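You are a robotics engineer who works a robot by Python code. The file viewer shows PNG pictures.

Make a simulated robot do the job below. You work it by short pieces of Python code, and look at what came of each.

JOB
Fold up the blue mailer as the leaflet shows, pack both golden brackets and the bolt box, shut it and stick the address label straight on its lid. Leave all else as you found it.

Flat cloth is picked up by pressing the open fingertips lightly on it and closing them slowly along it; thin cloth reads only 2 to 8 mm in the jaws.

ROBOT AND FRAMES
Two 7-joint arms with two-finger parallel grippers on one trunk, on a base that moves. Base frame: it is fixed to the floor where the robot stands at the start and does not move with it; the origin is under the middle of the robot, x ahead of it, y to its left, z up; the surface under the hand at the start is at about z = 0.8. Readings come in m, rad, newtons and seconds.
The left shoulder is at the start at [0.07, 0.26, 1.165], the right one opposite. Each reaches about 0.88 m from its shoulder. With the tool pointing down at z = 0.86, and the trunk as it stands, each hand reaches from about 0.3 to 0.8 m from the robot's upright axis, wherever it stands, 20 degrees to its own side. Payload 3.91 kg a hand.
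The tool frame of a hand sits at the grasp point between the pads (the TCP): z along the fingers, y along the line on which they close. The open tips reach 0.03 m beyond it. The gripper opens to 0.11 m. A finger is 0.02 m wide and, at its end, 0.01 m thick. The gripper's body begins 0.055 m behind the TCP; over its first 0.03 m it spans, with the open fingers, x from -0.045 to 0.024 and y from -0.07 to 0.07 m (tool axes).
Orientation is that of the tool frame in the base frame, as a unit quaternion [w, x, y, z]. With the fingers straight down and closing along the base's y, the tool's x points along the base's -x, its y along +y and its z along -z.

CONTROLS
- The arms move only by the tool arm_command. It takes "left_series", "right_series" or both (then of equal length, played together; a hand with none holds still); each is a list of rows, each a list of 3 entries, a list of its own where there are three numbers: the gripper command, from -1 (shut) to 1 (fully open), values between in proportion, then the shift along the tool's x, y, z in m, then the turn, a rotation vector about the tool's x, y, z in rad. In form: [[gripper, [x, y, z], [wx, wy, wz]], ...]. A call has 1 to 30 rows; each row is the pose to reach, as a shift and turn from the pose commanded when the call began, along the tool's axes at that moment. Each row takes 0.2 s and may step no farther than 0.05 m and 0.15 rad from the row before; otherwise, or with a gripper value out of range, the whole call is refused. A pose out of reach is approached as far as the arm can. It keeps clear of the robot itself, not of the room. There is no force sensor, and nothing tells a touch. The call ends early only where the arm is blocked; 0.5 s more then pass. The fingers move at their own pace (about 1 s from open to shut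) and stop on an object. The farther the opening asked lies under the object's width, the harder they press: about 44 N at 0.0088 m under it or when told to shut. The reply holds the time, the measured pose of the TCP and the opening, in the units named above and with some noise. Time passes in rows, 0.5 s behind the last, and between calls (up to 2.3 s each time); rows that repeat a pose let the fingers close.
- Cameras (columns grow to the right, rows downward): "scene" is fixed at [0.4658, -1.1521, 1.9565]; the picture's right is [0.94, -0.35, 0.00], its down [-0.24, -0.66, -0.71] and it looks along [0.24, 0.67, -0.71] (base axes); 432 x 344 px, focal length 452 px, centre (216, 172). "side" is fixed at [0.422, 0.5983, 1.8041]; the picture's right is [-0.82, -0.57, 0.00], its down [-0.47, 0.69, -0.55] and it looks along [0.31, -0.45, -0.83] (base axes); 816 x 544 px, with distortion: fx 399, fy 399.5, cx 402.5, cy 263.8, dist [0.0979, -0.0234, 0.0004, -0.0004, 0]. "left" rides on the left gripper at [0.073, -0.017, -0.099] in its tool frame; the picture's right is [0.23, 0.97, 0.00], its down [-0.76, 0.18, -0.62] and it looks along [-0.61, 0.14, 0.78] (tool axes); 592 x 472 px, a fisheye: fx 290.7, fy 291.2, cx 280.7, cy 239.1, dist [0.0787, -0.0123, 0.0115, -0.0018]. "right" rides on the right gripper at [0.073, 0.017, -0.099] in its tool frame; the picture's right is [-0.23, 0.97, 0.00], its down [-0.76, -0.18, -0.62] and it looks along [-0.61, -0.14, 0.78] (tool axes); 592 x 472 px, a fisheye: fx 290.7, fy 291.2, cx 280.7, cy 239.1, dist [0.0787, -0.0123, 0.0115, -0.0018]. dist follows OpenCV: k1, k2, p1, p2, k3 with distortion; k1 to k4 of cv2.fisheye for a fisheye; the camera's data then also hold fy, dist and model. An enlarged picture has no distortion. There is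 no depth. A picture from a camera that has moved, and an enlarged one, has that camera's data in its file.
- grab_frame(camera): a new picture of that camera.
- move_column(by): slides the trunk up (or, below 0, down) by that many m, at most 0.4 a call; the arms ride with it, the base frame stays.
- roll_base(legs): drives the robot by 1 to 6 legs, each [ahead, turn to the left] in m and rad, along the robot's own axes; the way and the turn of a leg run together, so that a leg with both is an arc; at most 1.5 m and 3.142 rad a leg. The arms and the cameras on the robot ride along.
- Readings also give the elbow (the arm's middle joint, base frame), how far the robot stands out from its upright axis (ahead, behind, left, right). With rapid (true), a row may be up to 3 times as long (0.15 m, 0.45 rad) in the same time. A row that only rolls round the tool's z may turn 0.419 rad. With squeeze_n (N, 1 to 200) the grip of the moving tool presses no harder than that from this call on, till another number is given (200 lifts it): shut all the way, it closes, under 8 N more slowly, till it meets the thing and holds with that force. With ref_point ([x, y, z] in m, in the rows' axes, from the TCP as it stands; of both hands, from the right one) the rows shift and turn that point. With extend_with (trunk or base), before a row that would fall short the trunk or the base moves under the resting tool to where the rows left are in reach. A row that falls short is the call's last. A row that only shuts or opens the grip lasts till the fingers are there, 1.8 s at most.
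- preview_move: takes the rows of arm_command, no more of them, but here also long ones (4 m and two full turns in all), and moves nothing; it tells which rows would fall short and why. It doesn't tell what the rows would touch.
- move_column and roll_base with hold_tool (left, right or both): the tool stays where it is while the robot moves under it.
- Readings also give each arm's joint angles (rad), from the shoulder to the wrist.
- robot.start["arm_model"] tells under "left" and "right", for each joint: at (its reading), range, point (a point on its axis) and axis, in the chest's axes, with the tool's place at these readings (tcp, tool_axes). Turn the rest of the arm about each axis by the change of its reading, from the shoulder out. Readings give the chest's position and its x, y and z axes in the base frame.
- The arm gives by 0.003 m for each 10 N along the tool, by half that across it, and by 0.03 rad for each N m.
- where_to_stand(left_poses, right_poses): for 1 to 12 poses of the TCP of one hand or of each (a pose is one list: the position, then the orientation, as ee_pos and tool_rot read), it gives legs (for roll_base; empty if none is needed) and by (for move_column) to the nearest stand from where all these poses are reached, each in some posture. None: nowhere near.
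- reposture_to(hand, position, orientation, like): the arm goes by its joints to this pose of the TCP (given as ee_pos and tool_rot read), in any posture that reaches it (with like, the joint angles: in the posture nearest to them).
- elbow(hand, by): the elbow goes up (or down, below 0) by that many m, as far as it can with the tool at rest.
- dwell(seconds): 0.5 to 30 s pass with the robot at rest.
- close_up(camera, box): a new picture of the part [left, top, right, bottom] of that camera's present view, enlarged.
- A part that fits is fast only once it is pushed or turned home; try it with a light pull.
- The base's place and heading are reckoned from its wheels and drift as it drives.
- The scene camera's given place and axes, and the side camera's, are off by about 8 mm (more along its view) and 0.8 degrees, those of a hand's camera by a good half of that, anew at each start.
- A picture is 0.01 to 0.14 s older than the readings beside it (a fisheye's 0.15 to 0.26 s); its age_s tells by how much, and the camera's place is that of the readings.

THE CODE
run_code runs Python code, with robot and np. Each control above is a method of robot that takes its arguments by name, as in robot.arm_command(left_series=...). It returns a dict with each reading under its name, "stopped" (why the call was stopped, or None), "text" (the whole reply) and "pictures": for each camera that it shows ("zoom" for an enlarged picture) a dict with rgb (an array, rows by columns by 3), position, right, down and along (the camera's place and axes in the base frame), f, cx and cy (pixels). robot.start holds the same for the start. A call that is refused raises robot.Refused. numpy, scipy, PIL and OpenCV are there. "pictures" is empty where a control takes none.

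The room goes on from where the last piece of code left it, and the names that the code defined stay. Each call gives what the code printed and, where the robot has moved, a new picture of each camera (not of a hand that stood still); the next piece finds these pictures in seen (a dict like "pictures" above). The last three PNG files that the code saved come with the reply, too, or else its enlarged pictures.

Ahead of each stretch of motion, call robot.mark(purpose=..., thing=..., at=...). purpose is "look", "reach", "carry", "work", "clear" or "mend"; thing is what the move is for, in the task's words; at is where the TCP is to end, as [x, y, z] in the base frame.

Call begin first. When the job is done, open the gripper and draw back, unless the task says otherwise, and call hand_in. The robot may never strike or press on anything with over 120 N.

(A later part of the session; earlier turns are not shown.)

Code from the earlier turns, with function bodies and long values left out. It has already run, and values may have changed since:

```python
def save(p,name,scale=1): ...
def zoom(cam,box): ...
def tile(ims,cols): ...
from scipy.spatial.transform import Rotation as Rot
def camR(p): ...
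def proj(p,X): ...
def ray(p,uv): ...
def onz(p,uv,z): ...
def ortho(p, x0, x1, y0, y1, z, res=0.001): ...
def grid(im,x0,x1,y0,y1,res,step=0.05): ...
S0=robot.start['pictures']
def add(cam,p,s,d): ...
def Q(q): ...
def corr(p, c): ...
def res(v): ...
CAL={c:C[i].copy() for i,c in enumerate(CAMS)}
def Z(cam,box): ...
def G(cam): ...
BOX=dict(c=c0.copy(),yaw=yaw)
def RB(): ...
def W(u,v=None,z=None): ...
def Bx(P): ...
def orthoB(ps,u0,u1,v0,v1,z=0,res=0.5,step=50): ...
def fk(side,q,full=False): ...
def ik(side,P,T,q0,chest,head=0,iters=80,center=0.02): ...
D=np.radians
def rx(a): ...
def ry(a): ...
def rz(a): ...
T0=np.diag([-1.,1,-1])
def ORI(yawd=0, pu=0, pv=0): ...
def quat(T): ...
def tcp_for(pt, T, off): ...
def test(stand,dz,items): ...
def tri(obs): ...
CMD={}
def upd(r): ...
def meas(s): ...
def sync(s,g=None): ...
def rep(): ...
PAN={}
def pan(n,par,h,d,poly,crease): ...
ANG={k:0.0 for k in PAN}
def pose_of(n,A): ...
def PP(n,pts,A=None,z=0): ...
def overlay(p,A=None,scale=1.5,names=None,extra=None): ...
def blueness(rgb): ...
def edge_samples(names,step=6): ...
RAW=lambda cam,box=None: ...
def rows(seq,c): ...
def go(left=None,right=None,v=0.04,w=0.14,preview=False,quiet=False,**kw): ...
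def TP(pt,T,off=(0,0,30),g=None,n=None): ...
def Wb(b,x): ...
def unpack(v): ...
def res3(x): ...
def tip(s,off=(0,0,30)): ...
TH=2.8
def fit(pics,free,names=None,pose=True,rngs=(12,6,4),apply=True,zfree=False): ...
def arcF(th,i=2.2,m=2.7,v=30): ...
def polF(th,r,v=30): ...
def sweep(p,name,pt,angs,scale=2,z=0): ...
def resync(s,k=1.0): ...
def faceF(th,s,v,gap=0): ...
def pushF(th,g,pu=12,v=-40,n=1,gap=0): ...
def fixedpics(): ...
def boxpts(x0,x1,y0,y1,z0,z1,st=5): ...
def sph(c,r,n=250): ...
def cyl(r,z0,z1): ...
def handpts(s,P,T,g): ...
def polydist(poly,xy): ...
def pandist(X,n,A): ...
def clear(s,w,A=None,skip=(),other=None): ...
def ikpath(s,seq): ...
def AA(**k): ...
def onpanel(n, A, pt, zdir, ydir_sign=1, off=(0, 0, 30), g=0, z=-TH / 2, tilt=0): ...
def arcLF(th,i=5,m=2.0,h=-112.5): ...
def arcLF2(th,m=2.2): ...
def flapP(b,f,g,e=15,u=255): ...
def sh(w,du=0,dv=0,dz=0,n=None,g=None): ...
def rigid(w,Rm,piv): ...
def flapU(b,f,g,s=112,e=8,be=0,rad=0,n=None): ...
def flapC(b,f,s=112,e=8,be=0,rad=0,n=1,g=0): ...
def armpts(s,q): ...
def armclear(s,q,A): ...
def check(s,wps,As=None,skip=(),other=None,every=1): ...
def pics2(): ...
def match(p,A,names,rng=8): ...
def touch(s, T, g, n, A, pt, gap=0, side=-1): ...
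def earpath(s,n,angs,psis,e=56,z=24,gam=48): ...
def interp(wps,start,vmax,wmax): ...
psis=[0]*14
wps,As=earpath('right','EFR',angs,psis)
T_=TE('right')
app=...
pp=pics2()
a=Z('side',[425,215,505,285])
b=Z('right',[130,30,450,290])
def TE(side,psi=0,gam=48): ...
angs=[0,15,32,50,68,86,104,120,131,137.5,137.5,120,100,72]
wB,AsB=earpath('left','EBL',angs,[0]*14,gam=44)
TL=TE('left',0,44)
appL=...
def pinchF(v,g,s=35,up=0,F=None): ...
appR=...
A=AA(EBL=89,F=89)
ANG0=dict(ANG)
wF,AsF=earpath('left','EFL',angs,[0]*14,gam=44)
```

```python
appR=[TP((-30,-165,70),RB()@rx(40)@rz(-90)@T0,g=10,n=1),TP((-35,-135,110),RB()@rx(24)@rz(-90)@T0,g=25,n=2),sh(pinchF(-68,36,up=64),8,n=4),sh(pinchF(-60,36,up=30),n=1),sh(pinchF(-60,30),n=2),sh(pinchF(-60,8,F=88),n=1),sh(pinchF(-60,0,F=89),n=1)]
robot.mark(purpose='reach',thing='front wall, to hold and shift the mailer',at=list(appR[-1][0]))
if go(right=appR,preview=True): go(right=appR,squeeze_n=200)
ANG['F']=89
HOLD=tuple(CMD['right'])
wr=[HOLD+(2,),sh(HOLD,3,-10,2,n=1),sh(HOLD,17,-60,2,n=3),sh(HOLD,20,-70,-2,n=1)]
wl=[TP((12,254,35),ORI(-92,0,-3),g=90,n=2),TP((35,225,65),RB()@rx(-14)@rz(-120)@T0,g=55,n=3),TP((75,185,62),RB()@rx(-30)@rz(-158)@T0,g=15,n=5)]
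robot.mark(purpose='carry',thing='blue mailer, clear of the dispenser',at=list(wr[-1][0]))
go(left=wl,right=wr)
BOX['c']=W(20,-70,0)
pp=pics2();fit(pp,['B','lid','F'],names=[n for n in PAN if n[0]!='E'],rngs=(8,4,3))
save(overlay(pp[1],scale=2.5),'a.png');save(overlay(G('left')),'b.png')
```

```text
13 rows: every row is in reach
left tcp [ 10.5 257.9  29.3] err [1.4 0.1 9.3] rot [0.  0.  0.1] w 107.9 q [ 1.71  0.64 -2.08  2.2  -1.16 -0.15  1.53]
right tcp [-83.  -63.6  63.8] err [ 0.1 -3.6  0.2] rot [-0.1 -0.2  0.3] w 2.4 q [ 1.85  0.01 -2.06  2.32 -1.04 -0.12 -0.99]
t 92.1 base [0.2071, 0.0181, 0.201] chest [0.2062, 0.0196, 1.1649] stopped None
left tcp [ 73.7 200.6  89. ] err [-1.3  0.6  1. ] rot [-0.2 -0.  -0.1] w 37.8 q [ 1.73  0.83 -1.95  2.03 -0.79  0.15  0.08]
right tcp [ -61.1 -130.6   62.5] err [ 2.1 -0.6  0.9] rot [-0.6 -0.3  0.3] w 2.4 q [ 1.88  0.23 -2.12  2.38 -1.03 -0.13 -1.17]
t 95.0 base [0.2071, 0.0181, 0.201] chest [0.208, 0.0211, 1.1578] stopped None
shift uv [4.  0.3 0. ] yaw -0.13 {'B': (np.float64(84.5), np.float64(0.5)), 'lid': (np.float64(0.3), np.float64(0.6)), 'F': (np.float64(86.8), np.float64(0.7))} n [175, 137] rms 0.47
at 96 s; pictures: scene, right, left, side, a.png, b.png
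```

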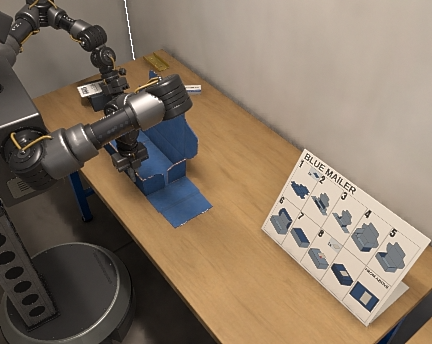

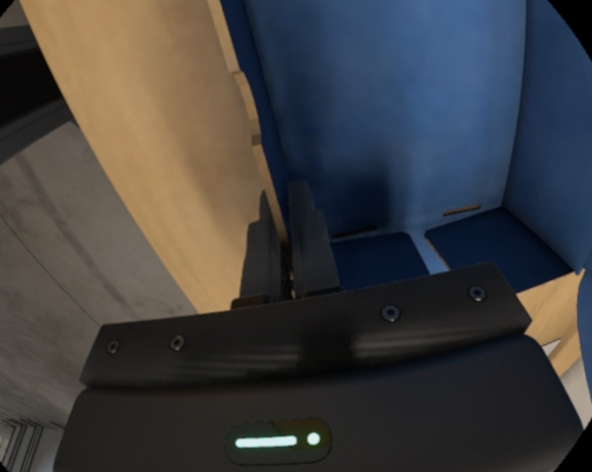

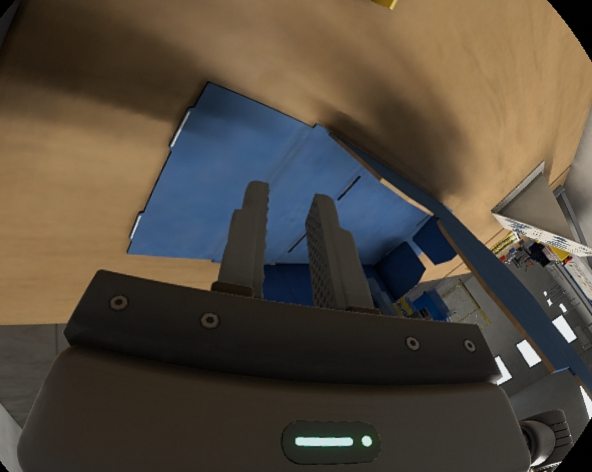

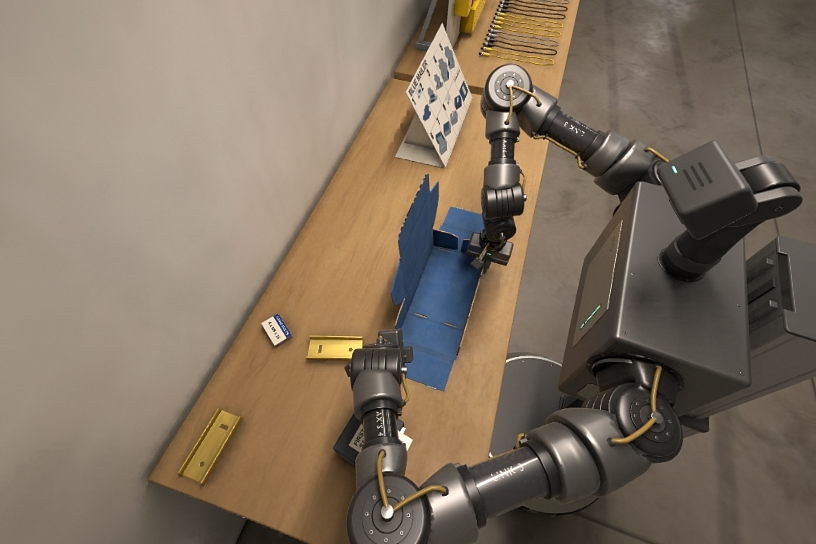

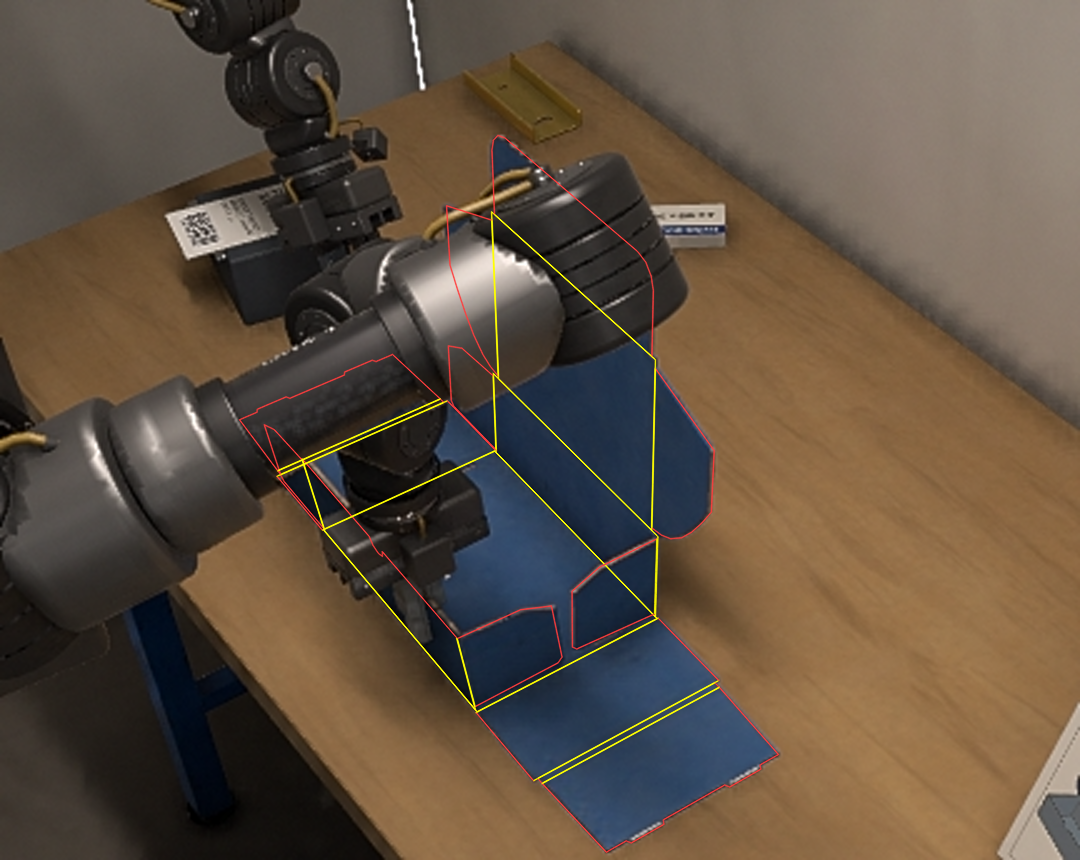

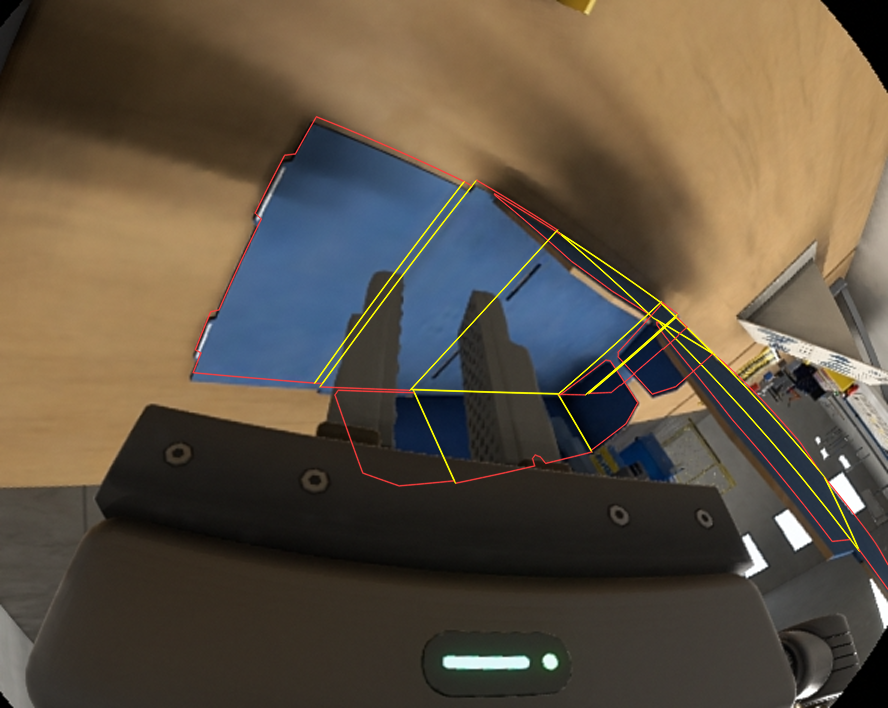

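```python
fit([G('left'),Z('left',[110,60,400,280])],[],names=['OL','ML','IL'],apply=False,rngs=(8,4,3))
dsh=RB()@np.array([-2,0.5,0])/1000
for c_ in('side','scene'): CAL[c_][:3]+=camR(S0[c_])@dsh
BOX['c']=BOX['c']+dsh;ANG.update(F=89,B=84.5,lid=0.5)
print(tip('right'),Bx(meas('right')[0]))
wB,AsB=earpath('left','EBL',angs,[0]*14,gam=46);TL=TE('left',0,46)
appL=[TP((88,228,52),RB()@rx(-40)@rz(-172)@T0,g=5,n=2),TP((112,214,40),TL,g=0,n=2),TP((114,192,30),TL,g=0,n=1),sh(wB[0],6,0,1,n=1)]
check('left',interp(appL,CMD['left'],.04,.14),every=1);check('left',wB[:10],AsB,skip=('EBL',),every=9,other=CMD['right'])
robot.mark(purpose='work',thing='back left ear of the mailer',at=list(wB[9][0]))
if go(left=appL+wB,preview=True): go(left=appL+wB,squeeze_n=200)
ANG['EBL']=88
pp=pics2();fit(pp,['B','lid'],names=[n for n in PAN if n[0]!='E'],rngs=(6,4,3))
b=Z('left',[100,30,450,300]);save(sweep(b,'EBL',(147,200.5),range(70,115,5),1.5),'b.png')
a=Z('side',[385,270,485,350]);save(sweep(a,'EBL',(147,200.5),range(70,115,5),1.5),'a.png')
```

```text
shift uv [-0.7  1.6  0. ] yaw 0.01 {} n [52, 50] rms 0.98
[-82.2044 -61.9202  32.5087] [-82.8933 -61.62    62.4993]
0 [ 64. 262.  84.] {'body': ('base', 45.0), 'fing': ('EBL', 34.8)} ('base', 45.0) [ 1.55  0.85 -1.71  1.97 -0.89  0.15 -0.08] ik 0.000
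1 [ 76. 255.  79.] {'body': ('base', 45.0), 'fing': ('EBL', 24.9)} ('base', 45.0) [ 1.45  0.85 -1.61  1.91 -0.9   0.17 -0.22] ik 0.000
2 [ 88. 247.  75.] {'body': ('base', 45.0), 'fing': ('EBL', 16.3)} ('base', 45.0) [ 1.39  0.84 -1.55  1.85 -0.89  0.2  -0.36] ik 0.000
3 [100. 241.  68.] {'body': ('base', 45.0), 'fing': ('EBL', 10.9)} ('base', 45.0) [ 1.33  0.82 -1.5   1.78 -0.87  0.23 -0.48] ik 0.000
4 [112. 236.  61.] {'body': ('disp', 41.1), 'fing': ('EBL', 15.2)} ('base', 45.0) [ 1.29  0.8  -1.47  1.71 -0.84  0.27 -0.61] ik 0.000
5 [114. 214.  51.] {'body': ('LFL', 30.7), 'fing': ('EBL', 14.6)} ('base', 45.0) [ 1.26  0.75 -1.45  1.69 -0.84  0.23 -0.6 ] ik 0.000
6 [106. 201.  43.] {'body': ('LFL', 23.7), 'fing': ('EBL', 6.0)} ('base', 45.0) [ 1.22  0.73 -1.43  1.71 -0.84  0.19 -0.59] ik 0.000
0 [100. 201.  42.] {'body': ('LFL', 24.2), 'fing': ('OL', 15.2), 'other': 215.2} ('base', 45.0) [ 1.36  0.74 -1.69  1.75 -0.65  0.22 -0.51] ik 0.000
9 [ 37. 112.  48.] {'body': ('LFL', 12.6), 'fing': ('base', 19.8), 'other': 109.2} ('LFL', 29.8) [ 1.16  0.6  -1.4   1.94 -0.85 -0.09 -0.38] ik 0.000
21 rows: every row is in reach
left tcp [ 36.  172.7  50.1] err [1.2 0.1 2. ] rot [-0.1  0.2 -0. ] w 0.2 q [ 1.47  0.74 -1.9   2.   -0.47  0.04 -0.36]
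right tcp [-82.4 -62.2  62.3] err [ 2.6 -1.1  0.7] rot [-0.6 -0.3  0.3] w 2.4 q [ 1.87  0.23 -2.13  2.37 -1.04 -0.14 -1.17]
t 101.3 base [0.2071, 0.0181, 0.201] chest [0.209, 0.0213, 1.1601] stopped None
shift uv [ 0.2 -0.6  0. ] yaw 0.04 {'B': (np.float64(84.6), np.float64(0.5)), 'lid': (np.float64(0.3), np.float64(0.6))} n [171, 139] rms 0.51
at 101 s; pictures: scene, left, side, b.png, a.png
```

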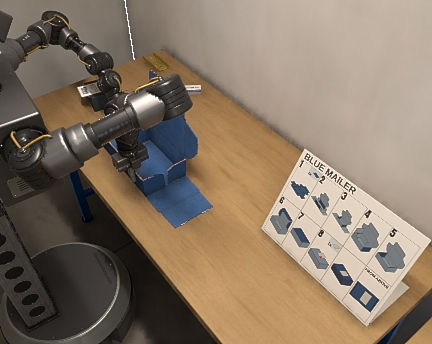

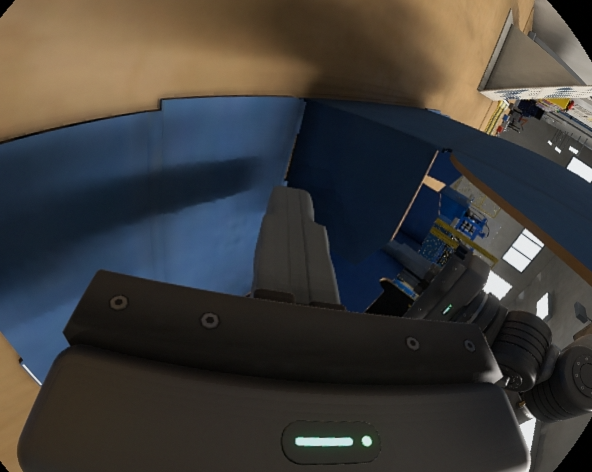

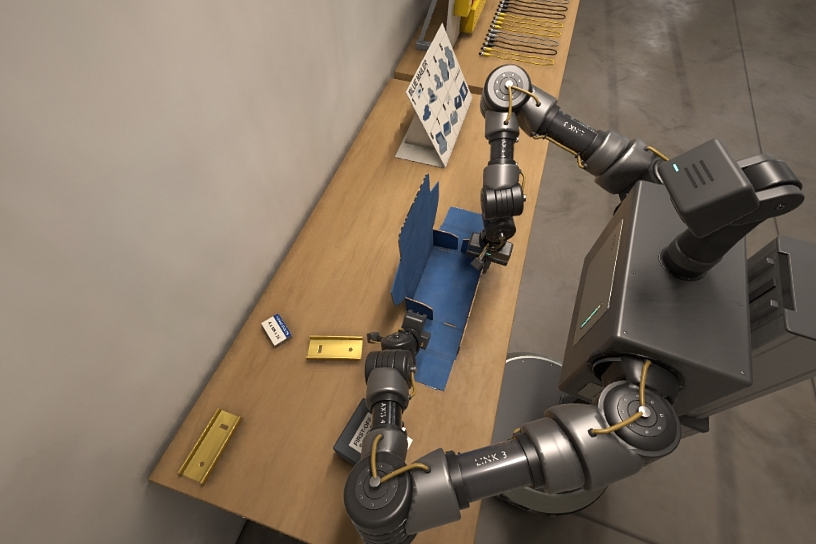

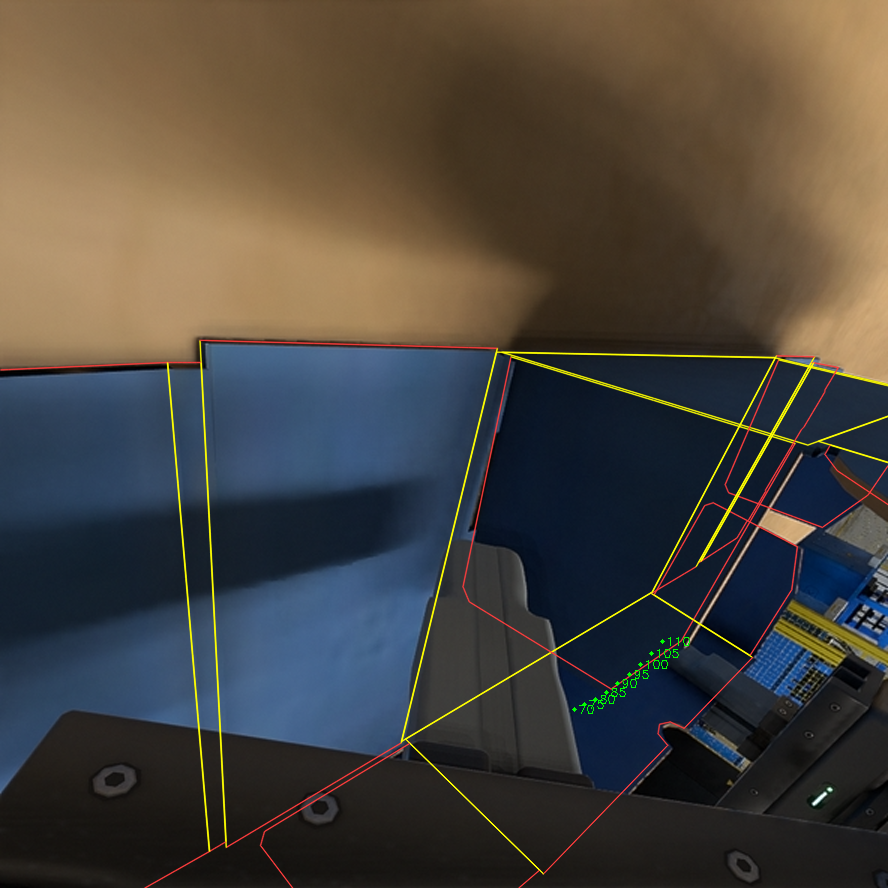

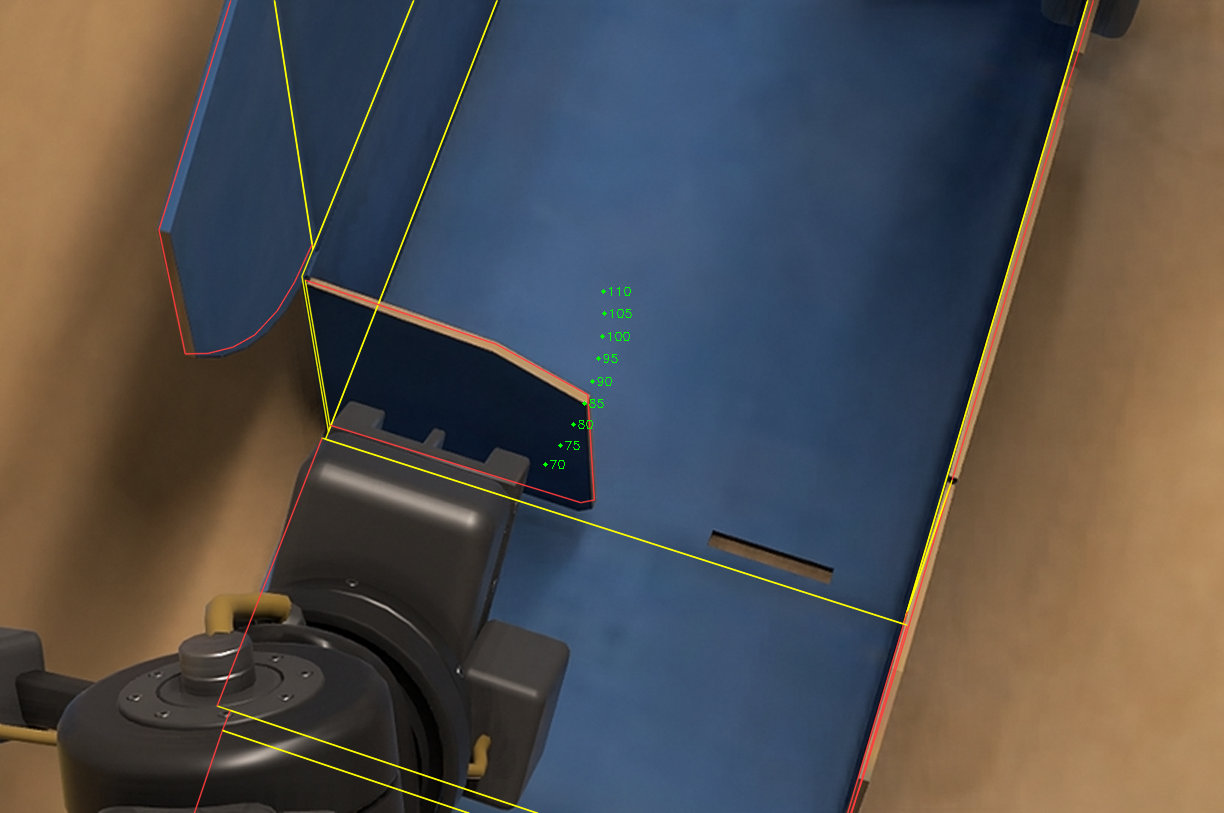

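```python
ANG['EBL']=87.5;resync('left',0.6)
angs=[0,15,32,50,68,86,104,120,132,139,139,120,100,72]
wF,AsF=earpath('left','EFL',angs,[0]*14,gam=40);TL=TE('left',0,40)
app=[TP((-5,190,30),TE('left',0,44),g=0,n=1),TP((-48,214,30),TE('left',0,42),g=0,n=1),TP((-92,217,28),TL,g=0,n=1),TP((-108,202,25),TL,g=0,n=1),sh(wF[0],-5,0,0,n=1)]
check('left',interp(app,CMD['left'],.04,.14));check('left',wF[:10],AsF,skip=('EFL',),every=3,other=CMD['right'])
robot.mark(purpose='work',thing='front left ear of the mailer',at=list(wF[9][0]))
if go(left=app+wF,preview=True): go(left=app+wF)
ANG['EFL']=88
pp=pics2();fit(pp,['B','lid'],names=[n for n in PAN if n[0]!='E'],rngs=(6,4,3))
b=Z('left',[100,30,450,300]);save(sweep(b,'EFL',(-147,200.5),range(70,115,5),1.5),'b.png')
a=Z('side',[385,270,485,350]);save(sweep(a,'EFL',(-147,200.5),range(70,115,5),1.5),'a.png')
```

```text
0 [ 15. 192.  50.] {'body': ('base', 45.0), 'fing': ('OL', 22.2)} ('base', 45.0) [ 1.32  0.82 -1.67  2.08 -0.66 -0.01 -0.39] ik 0.000
1 [ -5. 211.  52.] {'body': ('base', 45.0), 'fing': ('OL', 23.1)} ('base', 45.0) [ 1.23  0.88 -1.54  2.15 -0.76 -0.04 -0.4 ] ik 0.000
2 [-48. 234.  52.] {'body': ('base', 45.0), 'fing': ('IL', 23.3)} ('base', 45.0) [ 1.17  0.97 -1.48  2.3  -0.82 -0.12 -0.37] ik 0.000
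3 [-92. 236.  51.] {'body': ('base', 45.0), 'fing': ('EFL', 7.5)} ('base', 45.0) [ 1.13  0.98 -1.48  2.45 -0.86 -0.24 -0.28] ik 0.000
4 [-108.  221.   48.] {'body': ('base', 45.0), 'fing': ('EFL', 13.9)} ('base', 45.0) [ 1.12  0.93 -1.49  2.49 -0.87 -0.32 -0.23] ik 0.000
5 [-100.  198.   45.] {'body': ('EFL', 38.3), 'fing': ('EFL', 5.0)} ('base', 45.0) [ 1.13  0.85 -1.5   2.45 -0.88 -0.35 -0.19] ik 0.000
0 [-95. 198.  45.] {'body': ('EFL', 38.2), 'fing': ('OL', 16.0), 'other': 152.4} ('base', 45.0) [ 1.29  0.84 -1.72  2.43 -0.73 -0.34 -0.22] ik 0.000
3 [-48. 189.  46.] {'body': ('base', 45.0), 'fing': ('OL', 16.8), 'other': 143.0} ('base', 45.0) [ 1.18  0.81 -1.49  2.29 -0.88 -0.23 -0.25] ik 0.000
6 [-25. 140.  47.] {'body': ('LFL', 34.0), 'fing': ('OL', 17.2), 'other': 98.4} ('base', 45.0) [ 1.2   0.65 -1.48  2.18 -0.9  -0.24 -0.21] ik 0.000
9 [-35. 109.  46.] {'body': ('LFL', 27.0), 'fing': ('base', 17.0), 'other': 69.7} ('base', 45.0) [ 1.21  0.57 -1.5   2.18 -0.91 -0.3  -0.14] ik 0.000
20 rows: every row is in reach
left tcp [-35.9 169.8  46.4] err [-3.1 -1.  -0. ] rot [-0.  -0.2  0. ] w 0.2 q [ 1.52  0.71 -1.96  2.25 -0.53 -0.21 -0.21]
right tcp [-82.9 -61.1  62.2] err [ 2.3 -0.8  0.6] rot [-0.6 -0.3  0.3] w 2.2 q [ 1.88  0.22 -2.12  2.37 -1.04 -0.13 -1.17]
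t 105.7 base [0.2071, 0.0181, 0.201] chest [0.2086, 0.0216, 1.1565] stopped None
shift uv [-0.6  0.7  0. ] yaw 0.12 {'B': (np.float64(84.2), np.float64(0.5)), 'lid': (np.float64(0.5), np.float64(0.6))} n [184, 139] rms 0.45
at 106 s; pictures: scene, left, side, b.png, a.png
```

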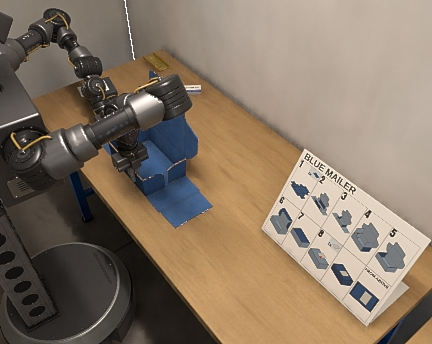

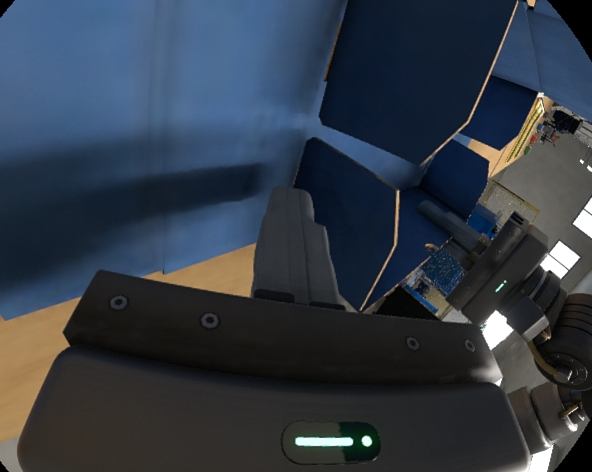

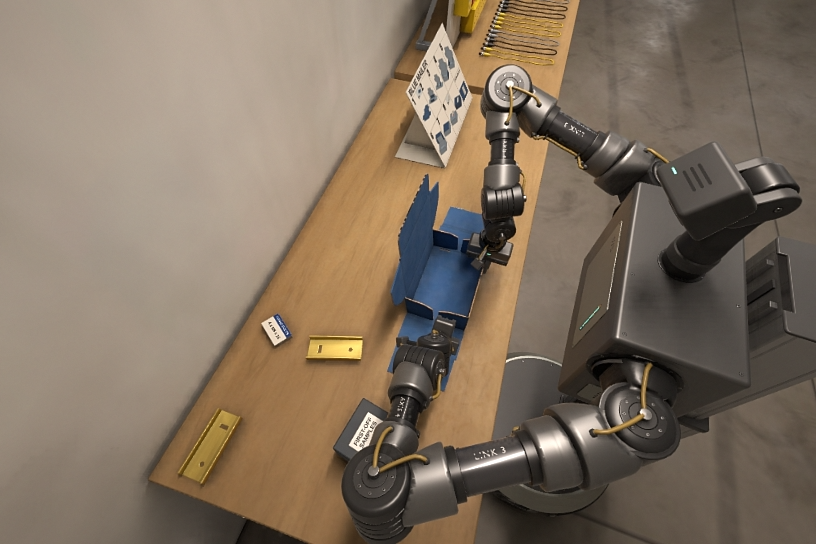

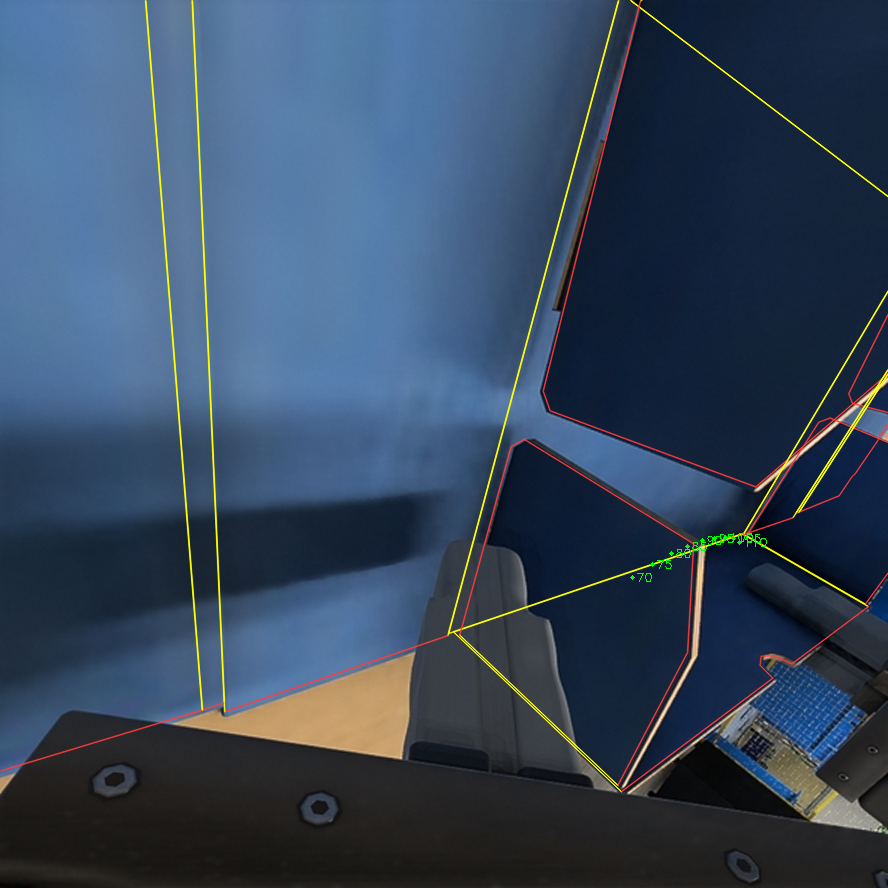

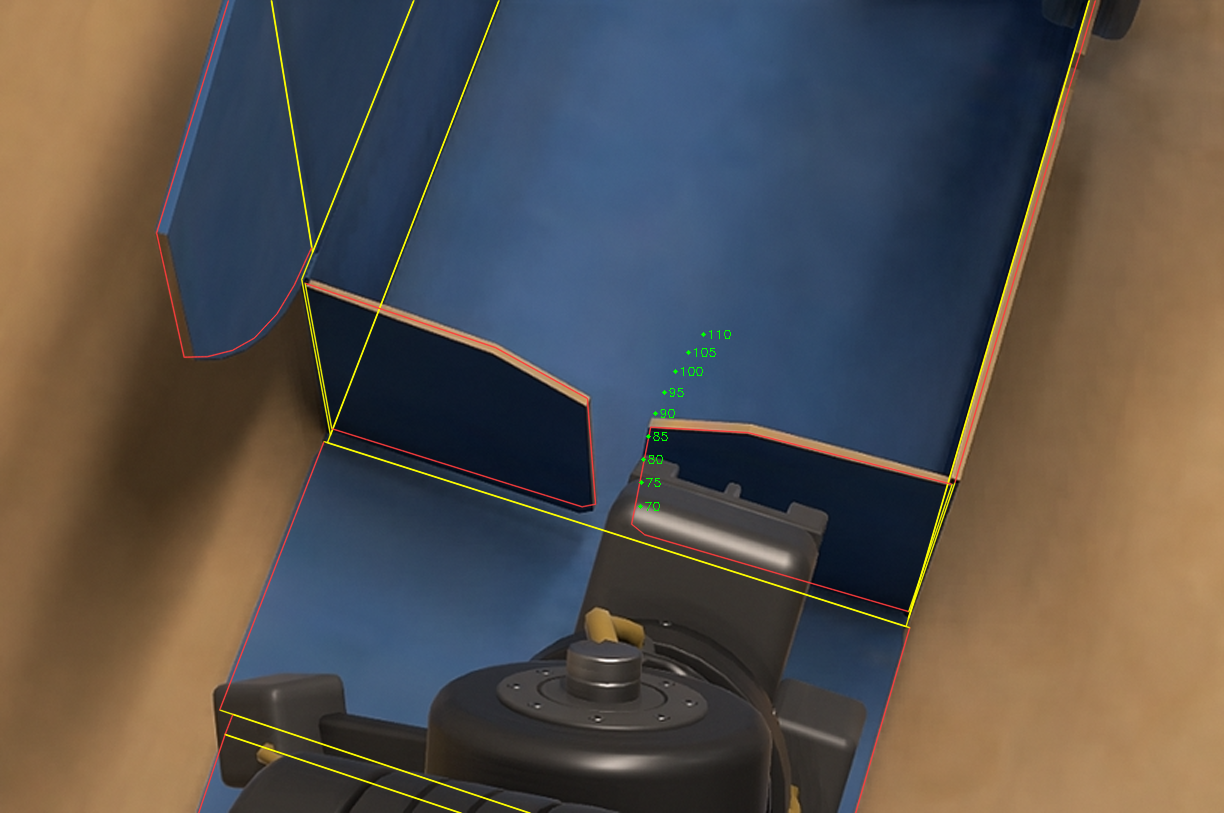

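```python
ANG['EFL']=88.5;resync('left',0.6)
def AS(S,al,rho): return AA(**{'O'+S:al,'M'+S:rho/2,'I'+S:rho/2})
def sweepw(side,al,rho,gam,g=None,u=-32,gap=0.3,d=67,n=1):
    S='L' if side=='left' else 'R';k=1 if S=='L' else -1;A=AS(S,al,rho)
    T=RB()@rx(-k*gam)@rz(180)@T0;ys=k  # inner finger is on tool +y for left, -y for right
    if al+rho<90-gam: p=PP('I'+S,(u,k*297.3),A,-TH);off=lambda g:(0,ys*(g/2+10),15)
    elif al+rho<180-gam: p=PP('I'+S,(u,k*(215.7+d)),A,-TH);off=lambda g:(0,ys*(g/2+9.5),29.5)
    else: p=PP('I'+S,(u,k*(215.7+d-10)),A,-TH);off=lambda g:(0,ys*g/2,30)
    if g is None:
        w=TP(p,T,off(0),0);padv=k*Bx(w[0]+T@np.array([0,0,0.03]))[1]
        g=(127.4+gap-padv)/np.cos(D(gam))
    return TP(p,T,off(g),g,n),A
SW=[(5.5,5.5,30,0),(12,11,30,0),(20,18,30,0),(32,21,30,0),(45,24,28,10),(58,28,26,25),(71,32,24,45),(82,35,22,62),(89,42,21,78),(90,55,20,88),(90,68,20,88),(90,80,20,80),(90,92,19,None),(90,105,16,None),(90,118,12,None),(90,130,9,None),(90,141,6,None),(90,151,3,None),(90,160,1,None),(90,168,0,None),(90,175,0,None),(90,180,0,None)]
ww=[sweepw('left',*a) for a in SW];print([round(w[0][2],1) for w in ww])
check('left',[w[0] for w in ww],[w[1] for w in ww],skip=('IL',),other=CMD['right'])
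```

```text
[0, 0, 0, 0, 10, 25, 45, 62, 78, 88, 88, 80, np.float64(66.7), np.float64(64.4), np.float64(59.1), np.float64(52.3), np.float64(44.6), np.float64(36.4), np.float64(28.4), np.float64(20.9), np.float64(14.1), np.float64(9.1)]
0 [-32. 312.  30.] {'body': ('disp', 4.2), 'fing': ('table', 1.7), 'other': 254.7} ('base', 45.0) [ 1.41  1.05 -1.75  2.25 -0.88 -0.07 -0.42] ik 0.000
1 [-32. 305.  56.] {'body': ('disp', 22.8), 'fing': ('table', 28.4), 'other': 243.6} ('base', 45.0) [ 1.4   1.04 -1.62  2.29 -0.97 -0.03 -0.34] ik 0.000
2 [-32. 291.  87.] {'body': ('base', 45.0), 'fing': ('base', 45.0), 'other': 226.8} ('base', 45.0) [ 1.47  1.01 -1.59  2.34 -1.02  0.   -0.22] ik 0.000
3 [-32. 268. 119.] {'body': ('base', 45.0), 'fing': ('base', 45.0), 'other': 204.7} ('base', 45.0) [ 1.58  0.94 -1.59  2.38 -1.03  0.04 -0.08] ik 0.000
4 [-32. 240. 144.] {'body': ('base', 45.0), 'fing': ('base', 45.0), 'other': 177.5} ('base', 45.0) [ 1.7   0.83 -1.63  2.39 -1.04  0.05  0.07] ik 0.000
5 [-32. 211. 159.] {'body': ('base', 45.0), 'fing': ('base', 45.0), 'other': 139.6} ('base', 45.0) [ 1.78  0.71 -1.67  2.38 -1.04  0.06  0.19] ik 0.000
6 [-32. 181. 163.] {'body': ('base', 45.0), 'fing': ('base', 45.0), 'other': 101.4} ('base', 45.0) [ 1.82  0.59 -1.69  2.35 -1.03  0.05  0.28] ik 0.000
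7 [-32. 156. 160.] {'body': ('base', 45.0), 'fing': ('base', 45.0), 'other': 71.2} ('base', 45.0) [ 1.84  0.49 -1.72  2.31 -1.03  0.04  0.34] ik 0.000
8 [-32. 138. 150.] {'body': ('LFL', 40.0), 'fing': ('ML', 41.9), 'other': 49.0} ('base', 45.0) [ 1.83  0.42 -1.74  2.27 -1.03  0.02  0.36] ik 0.000
9 [-32. 130. 137.] {'body': ('LFL', 33.3), 'fing': ('OL', 34.9), 'other': 39.7} ('base', 45.0) [ 1.81  0.37 -1.76  2.25 -1.03 -0.01  0.37] ik 0.000
10 [-32. 121. 123.] {'body': ('LFL', 29.7), 'fing': ('OL', 25.1), 'other': 37.0} ('base', 45.0) [ 1.78  0.35 -1.77  2.23 -1.03 -0.05  0.36] ik 0.000
11 [-32. 114. 113.] {'body': ('LFL', 28.8), 'fing': ('OL', 14.0), 'other': 37.6} ('base', 45.0) [ 1.75  0.33 -1.77  2.21 -1.03 -0.07  0.35] ik 0.000
12 [-32. 106. 103.] {'body': ('LFL', 28.0), 'fing': ('OL', 0.3), 'other': 29.5} ('base', 45.0) [ 1.74  0.29 -1.78  2.18 -1.03 -0.08  0.36] ik 0.000
13 [-32. 105.  93.] {'body': ('LFL', 27.2), 'fing': ('OL', 0.3), 'other': 25.7} ('base', 45.0) [ 1.74  0.24 -1.82  2.15 -1.05 -0.08  0.37] ik 0.000
14 [-32. 105.  83.] {'body': ('LFL', 26.6), 'fing': ('OL', 0.3), 'other': 23.7} ('base', 45.0) [ 1.75  0.19 -1.85  2.12 -1.07 -0.05  0.39] ik 0.000
15 [-32. 107.  75.] {'body': ('LFL', 26.0), 'fing': ('OL', 0.3), 'other': 23.0} ('base', 45.0) [ 1.76  0.15 -1.88  2.1  -1.09 -0.04  0.4 ] ik 0.000
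16 [-32. 109.  68.] {'body': ('LFL', 25.6), 'fing': ('OL', 0.3), 'other': 21.6} ('base', 45.0) [ 1.77  0.11 -1.91  2.07 -1.1  -0.02  0.42] ik 0.000
17 [-32. 111.  64.] {'body': ('LFL', 25.2), 'fing': ('OL', 0.3), 'other': 19.4} ('base', 45.0) [ 1.78  0.07 -1.94  2.05 -1.12  0.01  0.43] ik 0.000
18 [-32. 114.  60.] {'body': ('LFL', 25.0), 'fing': ('OL', 0.3), 'other': 18.9} ('base', 45.0) [ 1.79  0.05 -1.96  2.04 -1.13  0.02  0.43] ik 0.000
19 [-32. 117.  57.] {'body': ('LFL', 24.7), 'fing': ('OL', 0.3), 'other': 20.0} ('base', 45.0) [ 1.79  0.04 -1.97  2.03 -1.13  0.03  0.44] ik 0.000
20 [-32. 121.  56.] {'body': ('LFL', 24.6), 'fing': ('OL', 0.3), 'other': 23.3} ('base', 45.0) [ 1.78  0.05 -1.97  2.04 -1.13  0.02  0.43] ik 0.000
21 [-32. 123.  55.] {'body': ('LFL', 24.5), 'fing': ('ML', 0.1), 'other': 25.8} ('base', 45.0) [ 1.78  0.06 -1.97  2.04 -1.13  0.02  0.43] ik 0.000
at 106 s; pictures: none, as the robot has not moved
```

```python
SW[0]=(7,7,23,0);SW[1]=(13,12,26,0);SW[2]=(21,18,28,0)
w0=sweepw('left',*SW[0],u=-38)[0]
HOLD=tuple(CMD['right'])
TIPD=sh(rigid(HOLD,rx(4.5),(0,-126,-3)),0,0,10)
app=[TP((-38,235,32),TE('left',0,30),g=0,n=2),sh(w0,0,20,14,n=2),sh(w0,0,20,0,n=1),sh(w0,0,20,0,n=1),sh(w0,0,8,-1,n=2),sh(w0,0,0,0,n=1)]
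check('left',interp(app,CMD['left'],.04,.14))
print(Bx(w0[0]+w0[1]@np.array([0,0.01,0.03])))
wr=[HOLD+(3,),TIPD+(3,),TIPD+(3,),HOLD+(3,)]
```

```text
0 [-36. 210.  52.] {'body': ('base', 45.0), 'fing': ('OL', 21.9)} ('base', 45.0) [ 1.42  0.81 -1.73  2.29 -0.82 -0.18 -0.19] ik 0.000
1 [-38. 250.  58.] {'body': ('base', 45.0), 'fing': ('IL', 27.0)} ('base', 45.0) [ 1.43  0.88 -1.65  2.33 -0.96 -0.14 -0.17] ik 0.000
2 [-38. 290.  55.] {'body': ('disp', 41.0), 'fing': ('IL', 23.8)} ('base', 45.0) [ 1.43  0.96 -1.65  2.33 -1.03 -0.1  -0.22] ik 0.000
3 [-38. 330.  52.] {'body': ('disp', 7.9), 'fing': ('table', 23.7)} ('base', 45.0) [ 1.46  1.04 -1.66  2.32 -1.08 -0.06 -0.29] ik 0.000
4 [-38. 330.  38.] {'body': ('disp', 2.8), 'fing': ('table', 9.7)} ('base', 45.0) [ 1.41  1.03 -1.66  2.3  -1.07 -0.09 -0.32] ik 0.000
5 [-38. 330.  38.] {'body': ('disp', 2.8), 'fing': ('table', 9.7)} ('base', 45.0) [ 1.41  1.03 -1.65  2.3  -1.07 -0.09 -0.32] ik 0.000
6 [-38. 324.  38.] {'body': ('disp', 7.9), 'fing': ('table', 9.2)} ('base', 45.0) [ 1.41  1.02 -1.66  2.3  -1.07 -0.1  -0.3 ] ik 0.000
7 [-38. 318.  37.] {'body': ('disp', 13.1), 'fing': ('table', 8.7)} ('base', 45.0) [ 1.41  1.   -1.66  2.3  -1.07 -0.11 -0.28] ik 0.000
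8 [-38. 310.  38.] {'body': ('disp', 20.8), 'fing': ('IL', 8.4)} ('base', 45.0) [ 1.42  0.97 -1.66  2.31 -1.07 -0.12 -0.26] ik 0.000
[-38.     288.6295  14.4687]
at 106 s; pictures: none, as the robot has not moved
```

```python
def sweepw(side,al,rho,gam,g=None,u=-32,gap=0.3,d=67,n=1):
    S='L' if side=='left' else 'R';k=1 if S=='L' else -1;A=AS(S,al,rho)
    T=RB()@rx(-k*gam)@rz(180)@T0;ys=k
    if al+rho<90-gam: p=PP('I'+S,(u,k*300.5),A,-TH);off=lambda g:(0,ys*(g/2+10),13)
    elif al+rho<180-gam: p=PP('I'+S,(u,k*(215.7+d)),A,-TH);off=lambda g:(0,ys*(g/2+9.5),29.5)
    else: p=PP('I'+S,(u,k*(215.7+d-10)),A,-TH);off=lambda g:(0,ys*g/2,30)
    if g is None:
        w=TP(p,T,off(0),0);padv=k*Bx(w[0]+T@np.array([0,0,0.03]))[1]
        g=(127.4+gap-padv)/np.cos(D(gam))
    return TP(p,T,off(g),g,n),A
w0=sweepw('left',*SW[0],u=-38)[0];T16=TE('left',0,16);oi=(0,10,30)
app=[TP((-38,235,32),TE('left',0,28),g=0,n=2),TP((-38,309,26),T16,oi,g=0,n=2),TP((-38,309,12),T16,oi,g=0,n=1),TP((-38,309,10),T16,oi,g=0,n=2),TP((-38,300,12),TE('left',0,19),oi,g=0,n=1),w0,w0[:3]+(3,)]
check('left',interp(app,CMD['left'],.04,.14)[2:9])
wr=[HOLD+(4,),TIPD+(2,),TIPD+(3,),HOLD+(3,)]
robot.mark(purpose='reach',thing='left side wall of the mailer',at=list(w0[0]))
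if go(left=app,right=wr,preview=True): go(left=app,right=wr)
ANG.update(AS('L',6,6))
save(overlay(G('left'),scale=2),'b.png');save(overlay(Z('side',[370,270,500,400])),'a.png')
```

```text
0 [-38. 288.  55.] {'body': ('base', 45.0), 'fing': ('IL', 23.7)} ('base', 45.0) [ 1.58  0.89 -1.81  2.34 -1.01 -0.12 -0.13] ik 0.000
1 [-38. 327.  52.] {'body': ('disp', 18.2), 'fing': ('table', 23.5)} ('base', 45.0) [ 1.59  0.93 -1.81  2.34 -1.12 -0.11 -0.15] ik 0.000
2 [-38. 327.  38.] {'body': ('disp', 12.7), 'fing': ('table', 9.5)} ('base', 45.0) [ 1.54  0.93 -1.79  2.32 -1.12 -0.14 -0.18] ik 0.000
3 [-38. 327.  37.] {'body': ('disp', 12.5), 'fing': ('table', 8.5)} ('base', 45.0) [ 1.53  0.93 -1.79  2.32 -1.12 -0.14 -0.18] ik 0.000
4 [-38. 327.  36.] {'body': ('disp', 12.3), 'fing': ('table', 7.5)} ('base', 45.0) [ 1.53  0.93 -1.79  2.32 -1.12 -0.14 -0.19] ik 0.000
5 [-38. 319.  37.] {'body': ('disp', 16.4), 'fing': ('table', 8.5)} ('base', 45.0) [ 1.49  0.95 -1.75  2.31 -1.09 -0.14 -0.22] ik 0.000
6 [-38. 312.  37.] {'body': ('disp', 18.3), 'fing': ('IL', 8.3)} ('base', 45.0) [ 1.43  0.98 -1.69  2.31 -1.05 -0.12 -0.27] ik 0.000
12 rows: every row is in reach
left tcp [-38.2 312.9  35.4] err [-0.2  1.  -1.7] rot [-0.  -0.1 -0. ] w 0.2 q [ 1.69  0.93 -2.09  2.3  -0.81 -0.12 -0.28]
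right tcp [-82.7 -59.7  61.5] err [ 2.1  1.  -0.1] rot [-0.4 -0.5 -0.1] w 2.2 q [ 1.88  0.23 -2.12  2.38 -1.04 -0.13 -1.16]
t 108.5 base [0.2071, 0.0181, 0.201] chest [0.2072, 0.0234, 1.1574] stopped None
at 109 s; pictures: scene, left, side, b.png, a.png
```

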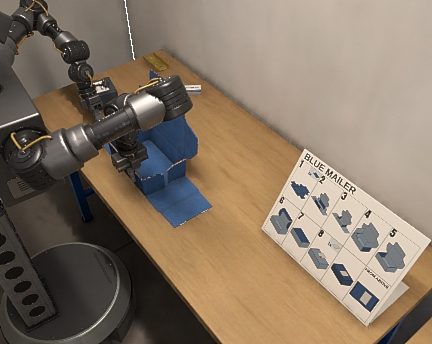

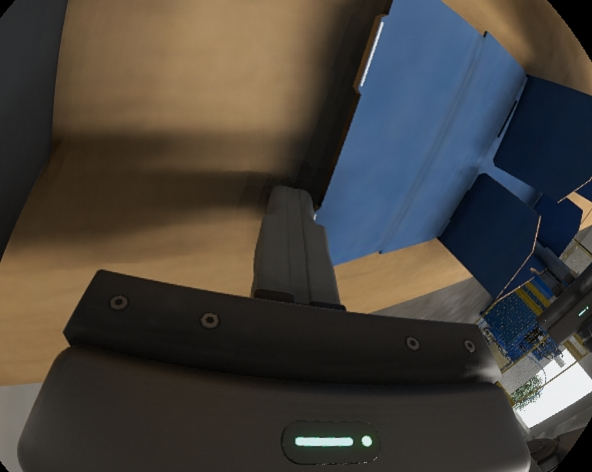

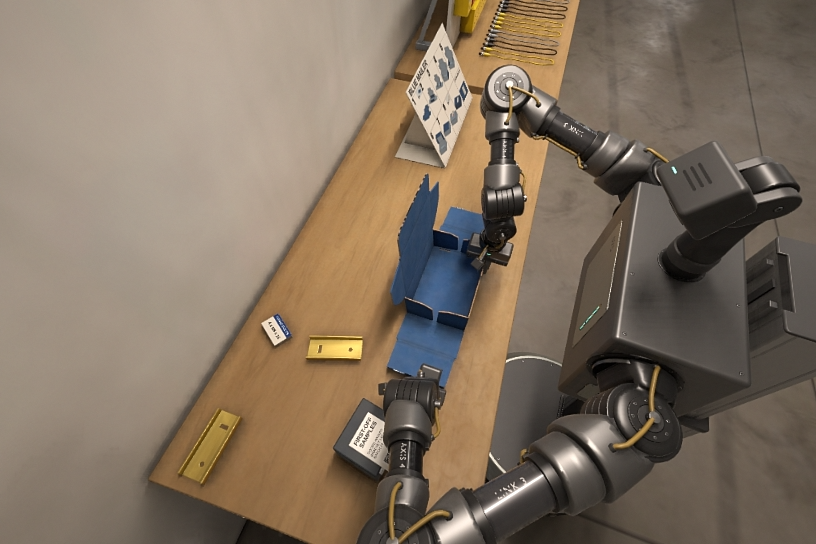

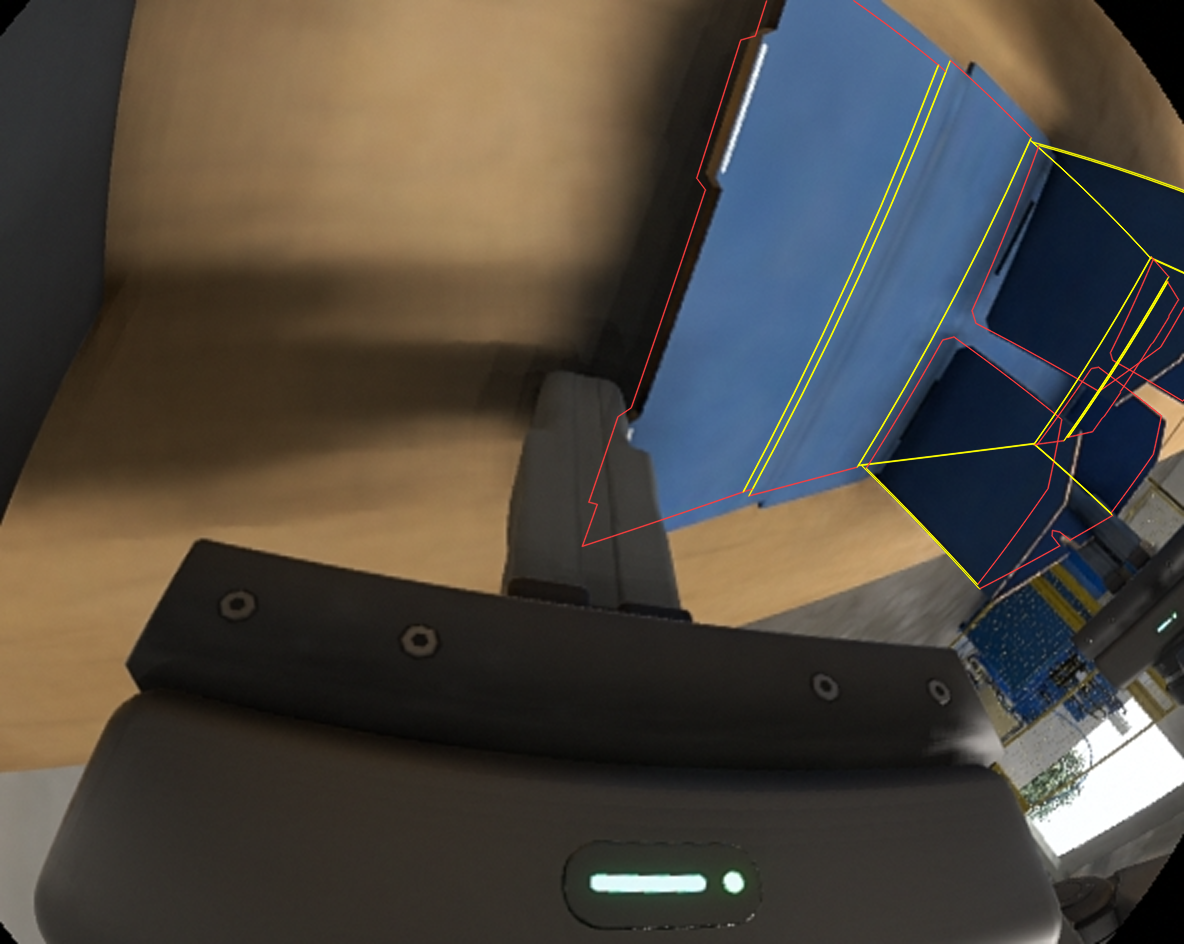

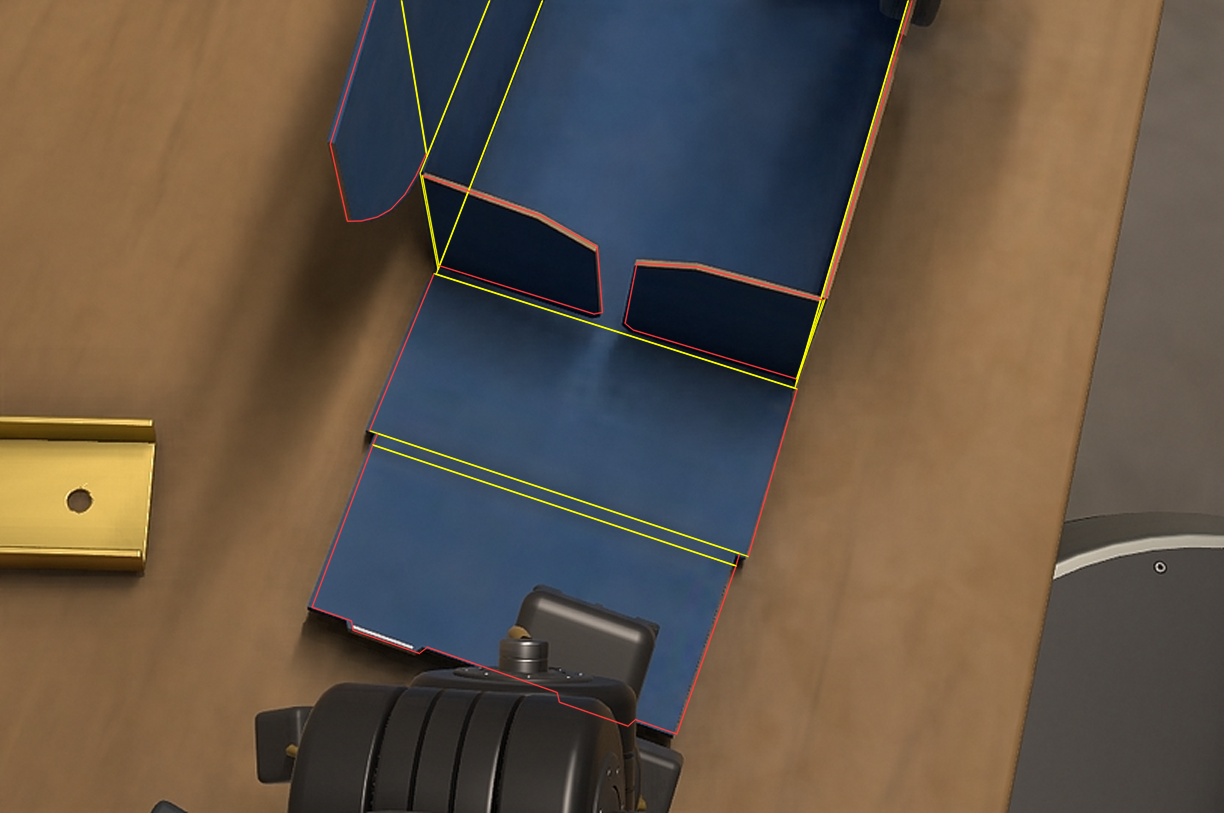

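```python
ww=[sweepw('left',*a,u=-34)[0] for a in SW[1:11]]
robot.mark(purpose='work',thing='left side wall of the mailer',at=list(ww[-1][0]))
wr=[sh(HOLD,0,0,-4,n=1)]
if go(left=ww,right=wr,preview=True): go(left=ww,right=wr)
ANG.update(AS('L',90,68))
save(overlay(G('left'),scale=2),'b.png');save(overlay(Z('side',[370,240,500,370])),'a.png');save(overlay(Z('scene',[100,90,220,190]),scale=2),'c.png')
```

```text
10 rows: every row is in reach
left tcp [-34.3 122.4 123.7] err [-0.3  1.   0.6] rot [-0.5 -0.1 -0. ] w 88.1 q [ 1.89  0.32 -1.93  2.24 -0.86 -0.05  0.37]
right tcp [-82.3 -59.7  61.3] err [2.5 1.1 3.7] rot [-0.2 -0.3  0. ] w 2.2 q [ 1.87  0.23 -2.12  2.37 -1.04 -0.13 -1.17]
t 110.9 base [0.2071, 0.0181, 0.201] chest [0.2076, 0.0223, 1.1563] stopped None
at 111 s; pictures: scene, left, side, b.png, a.png, c.png
```

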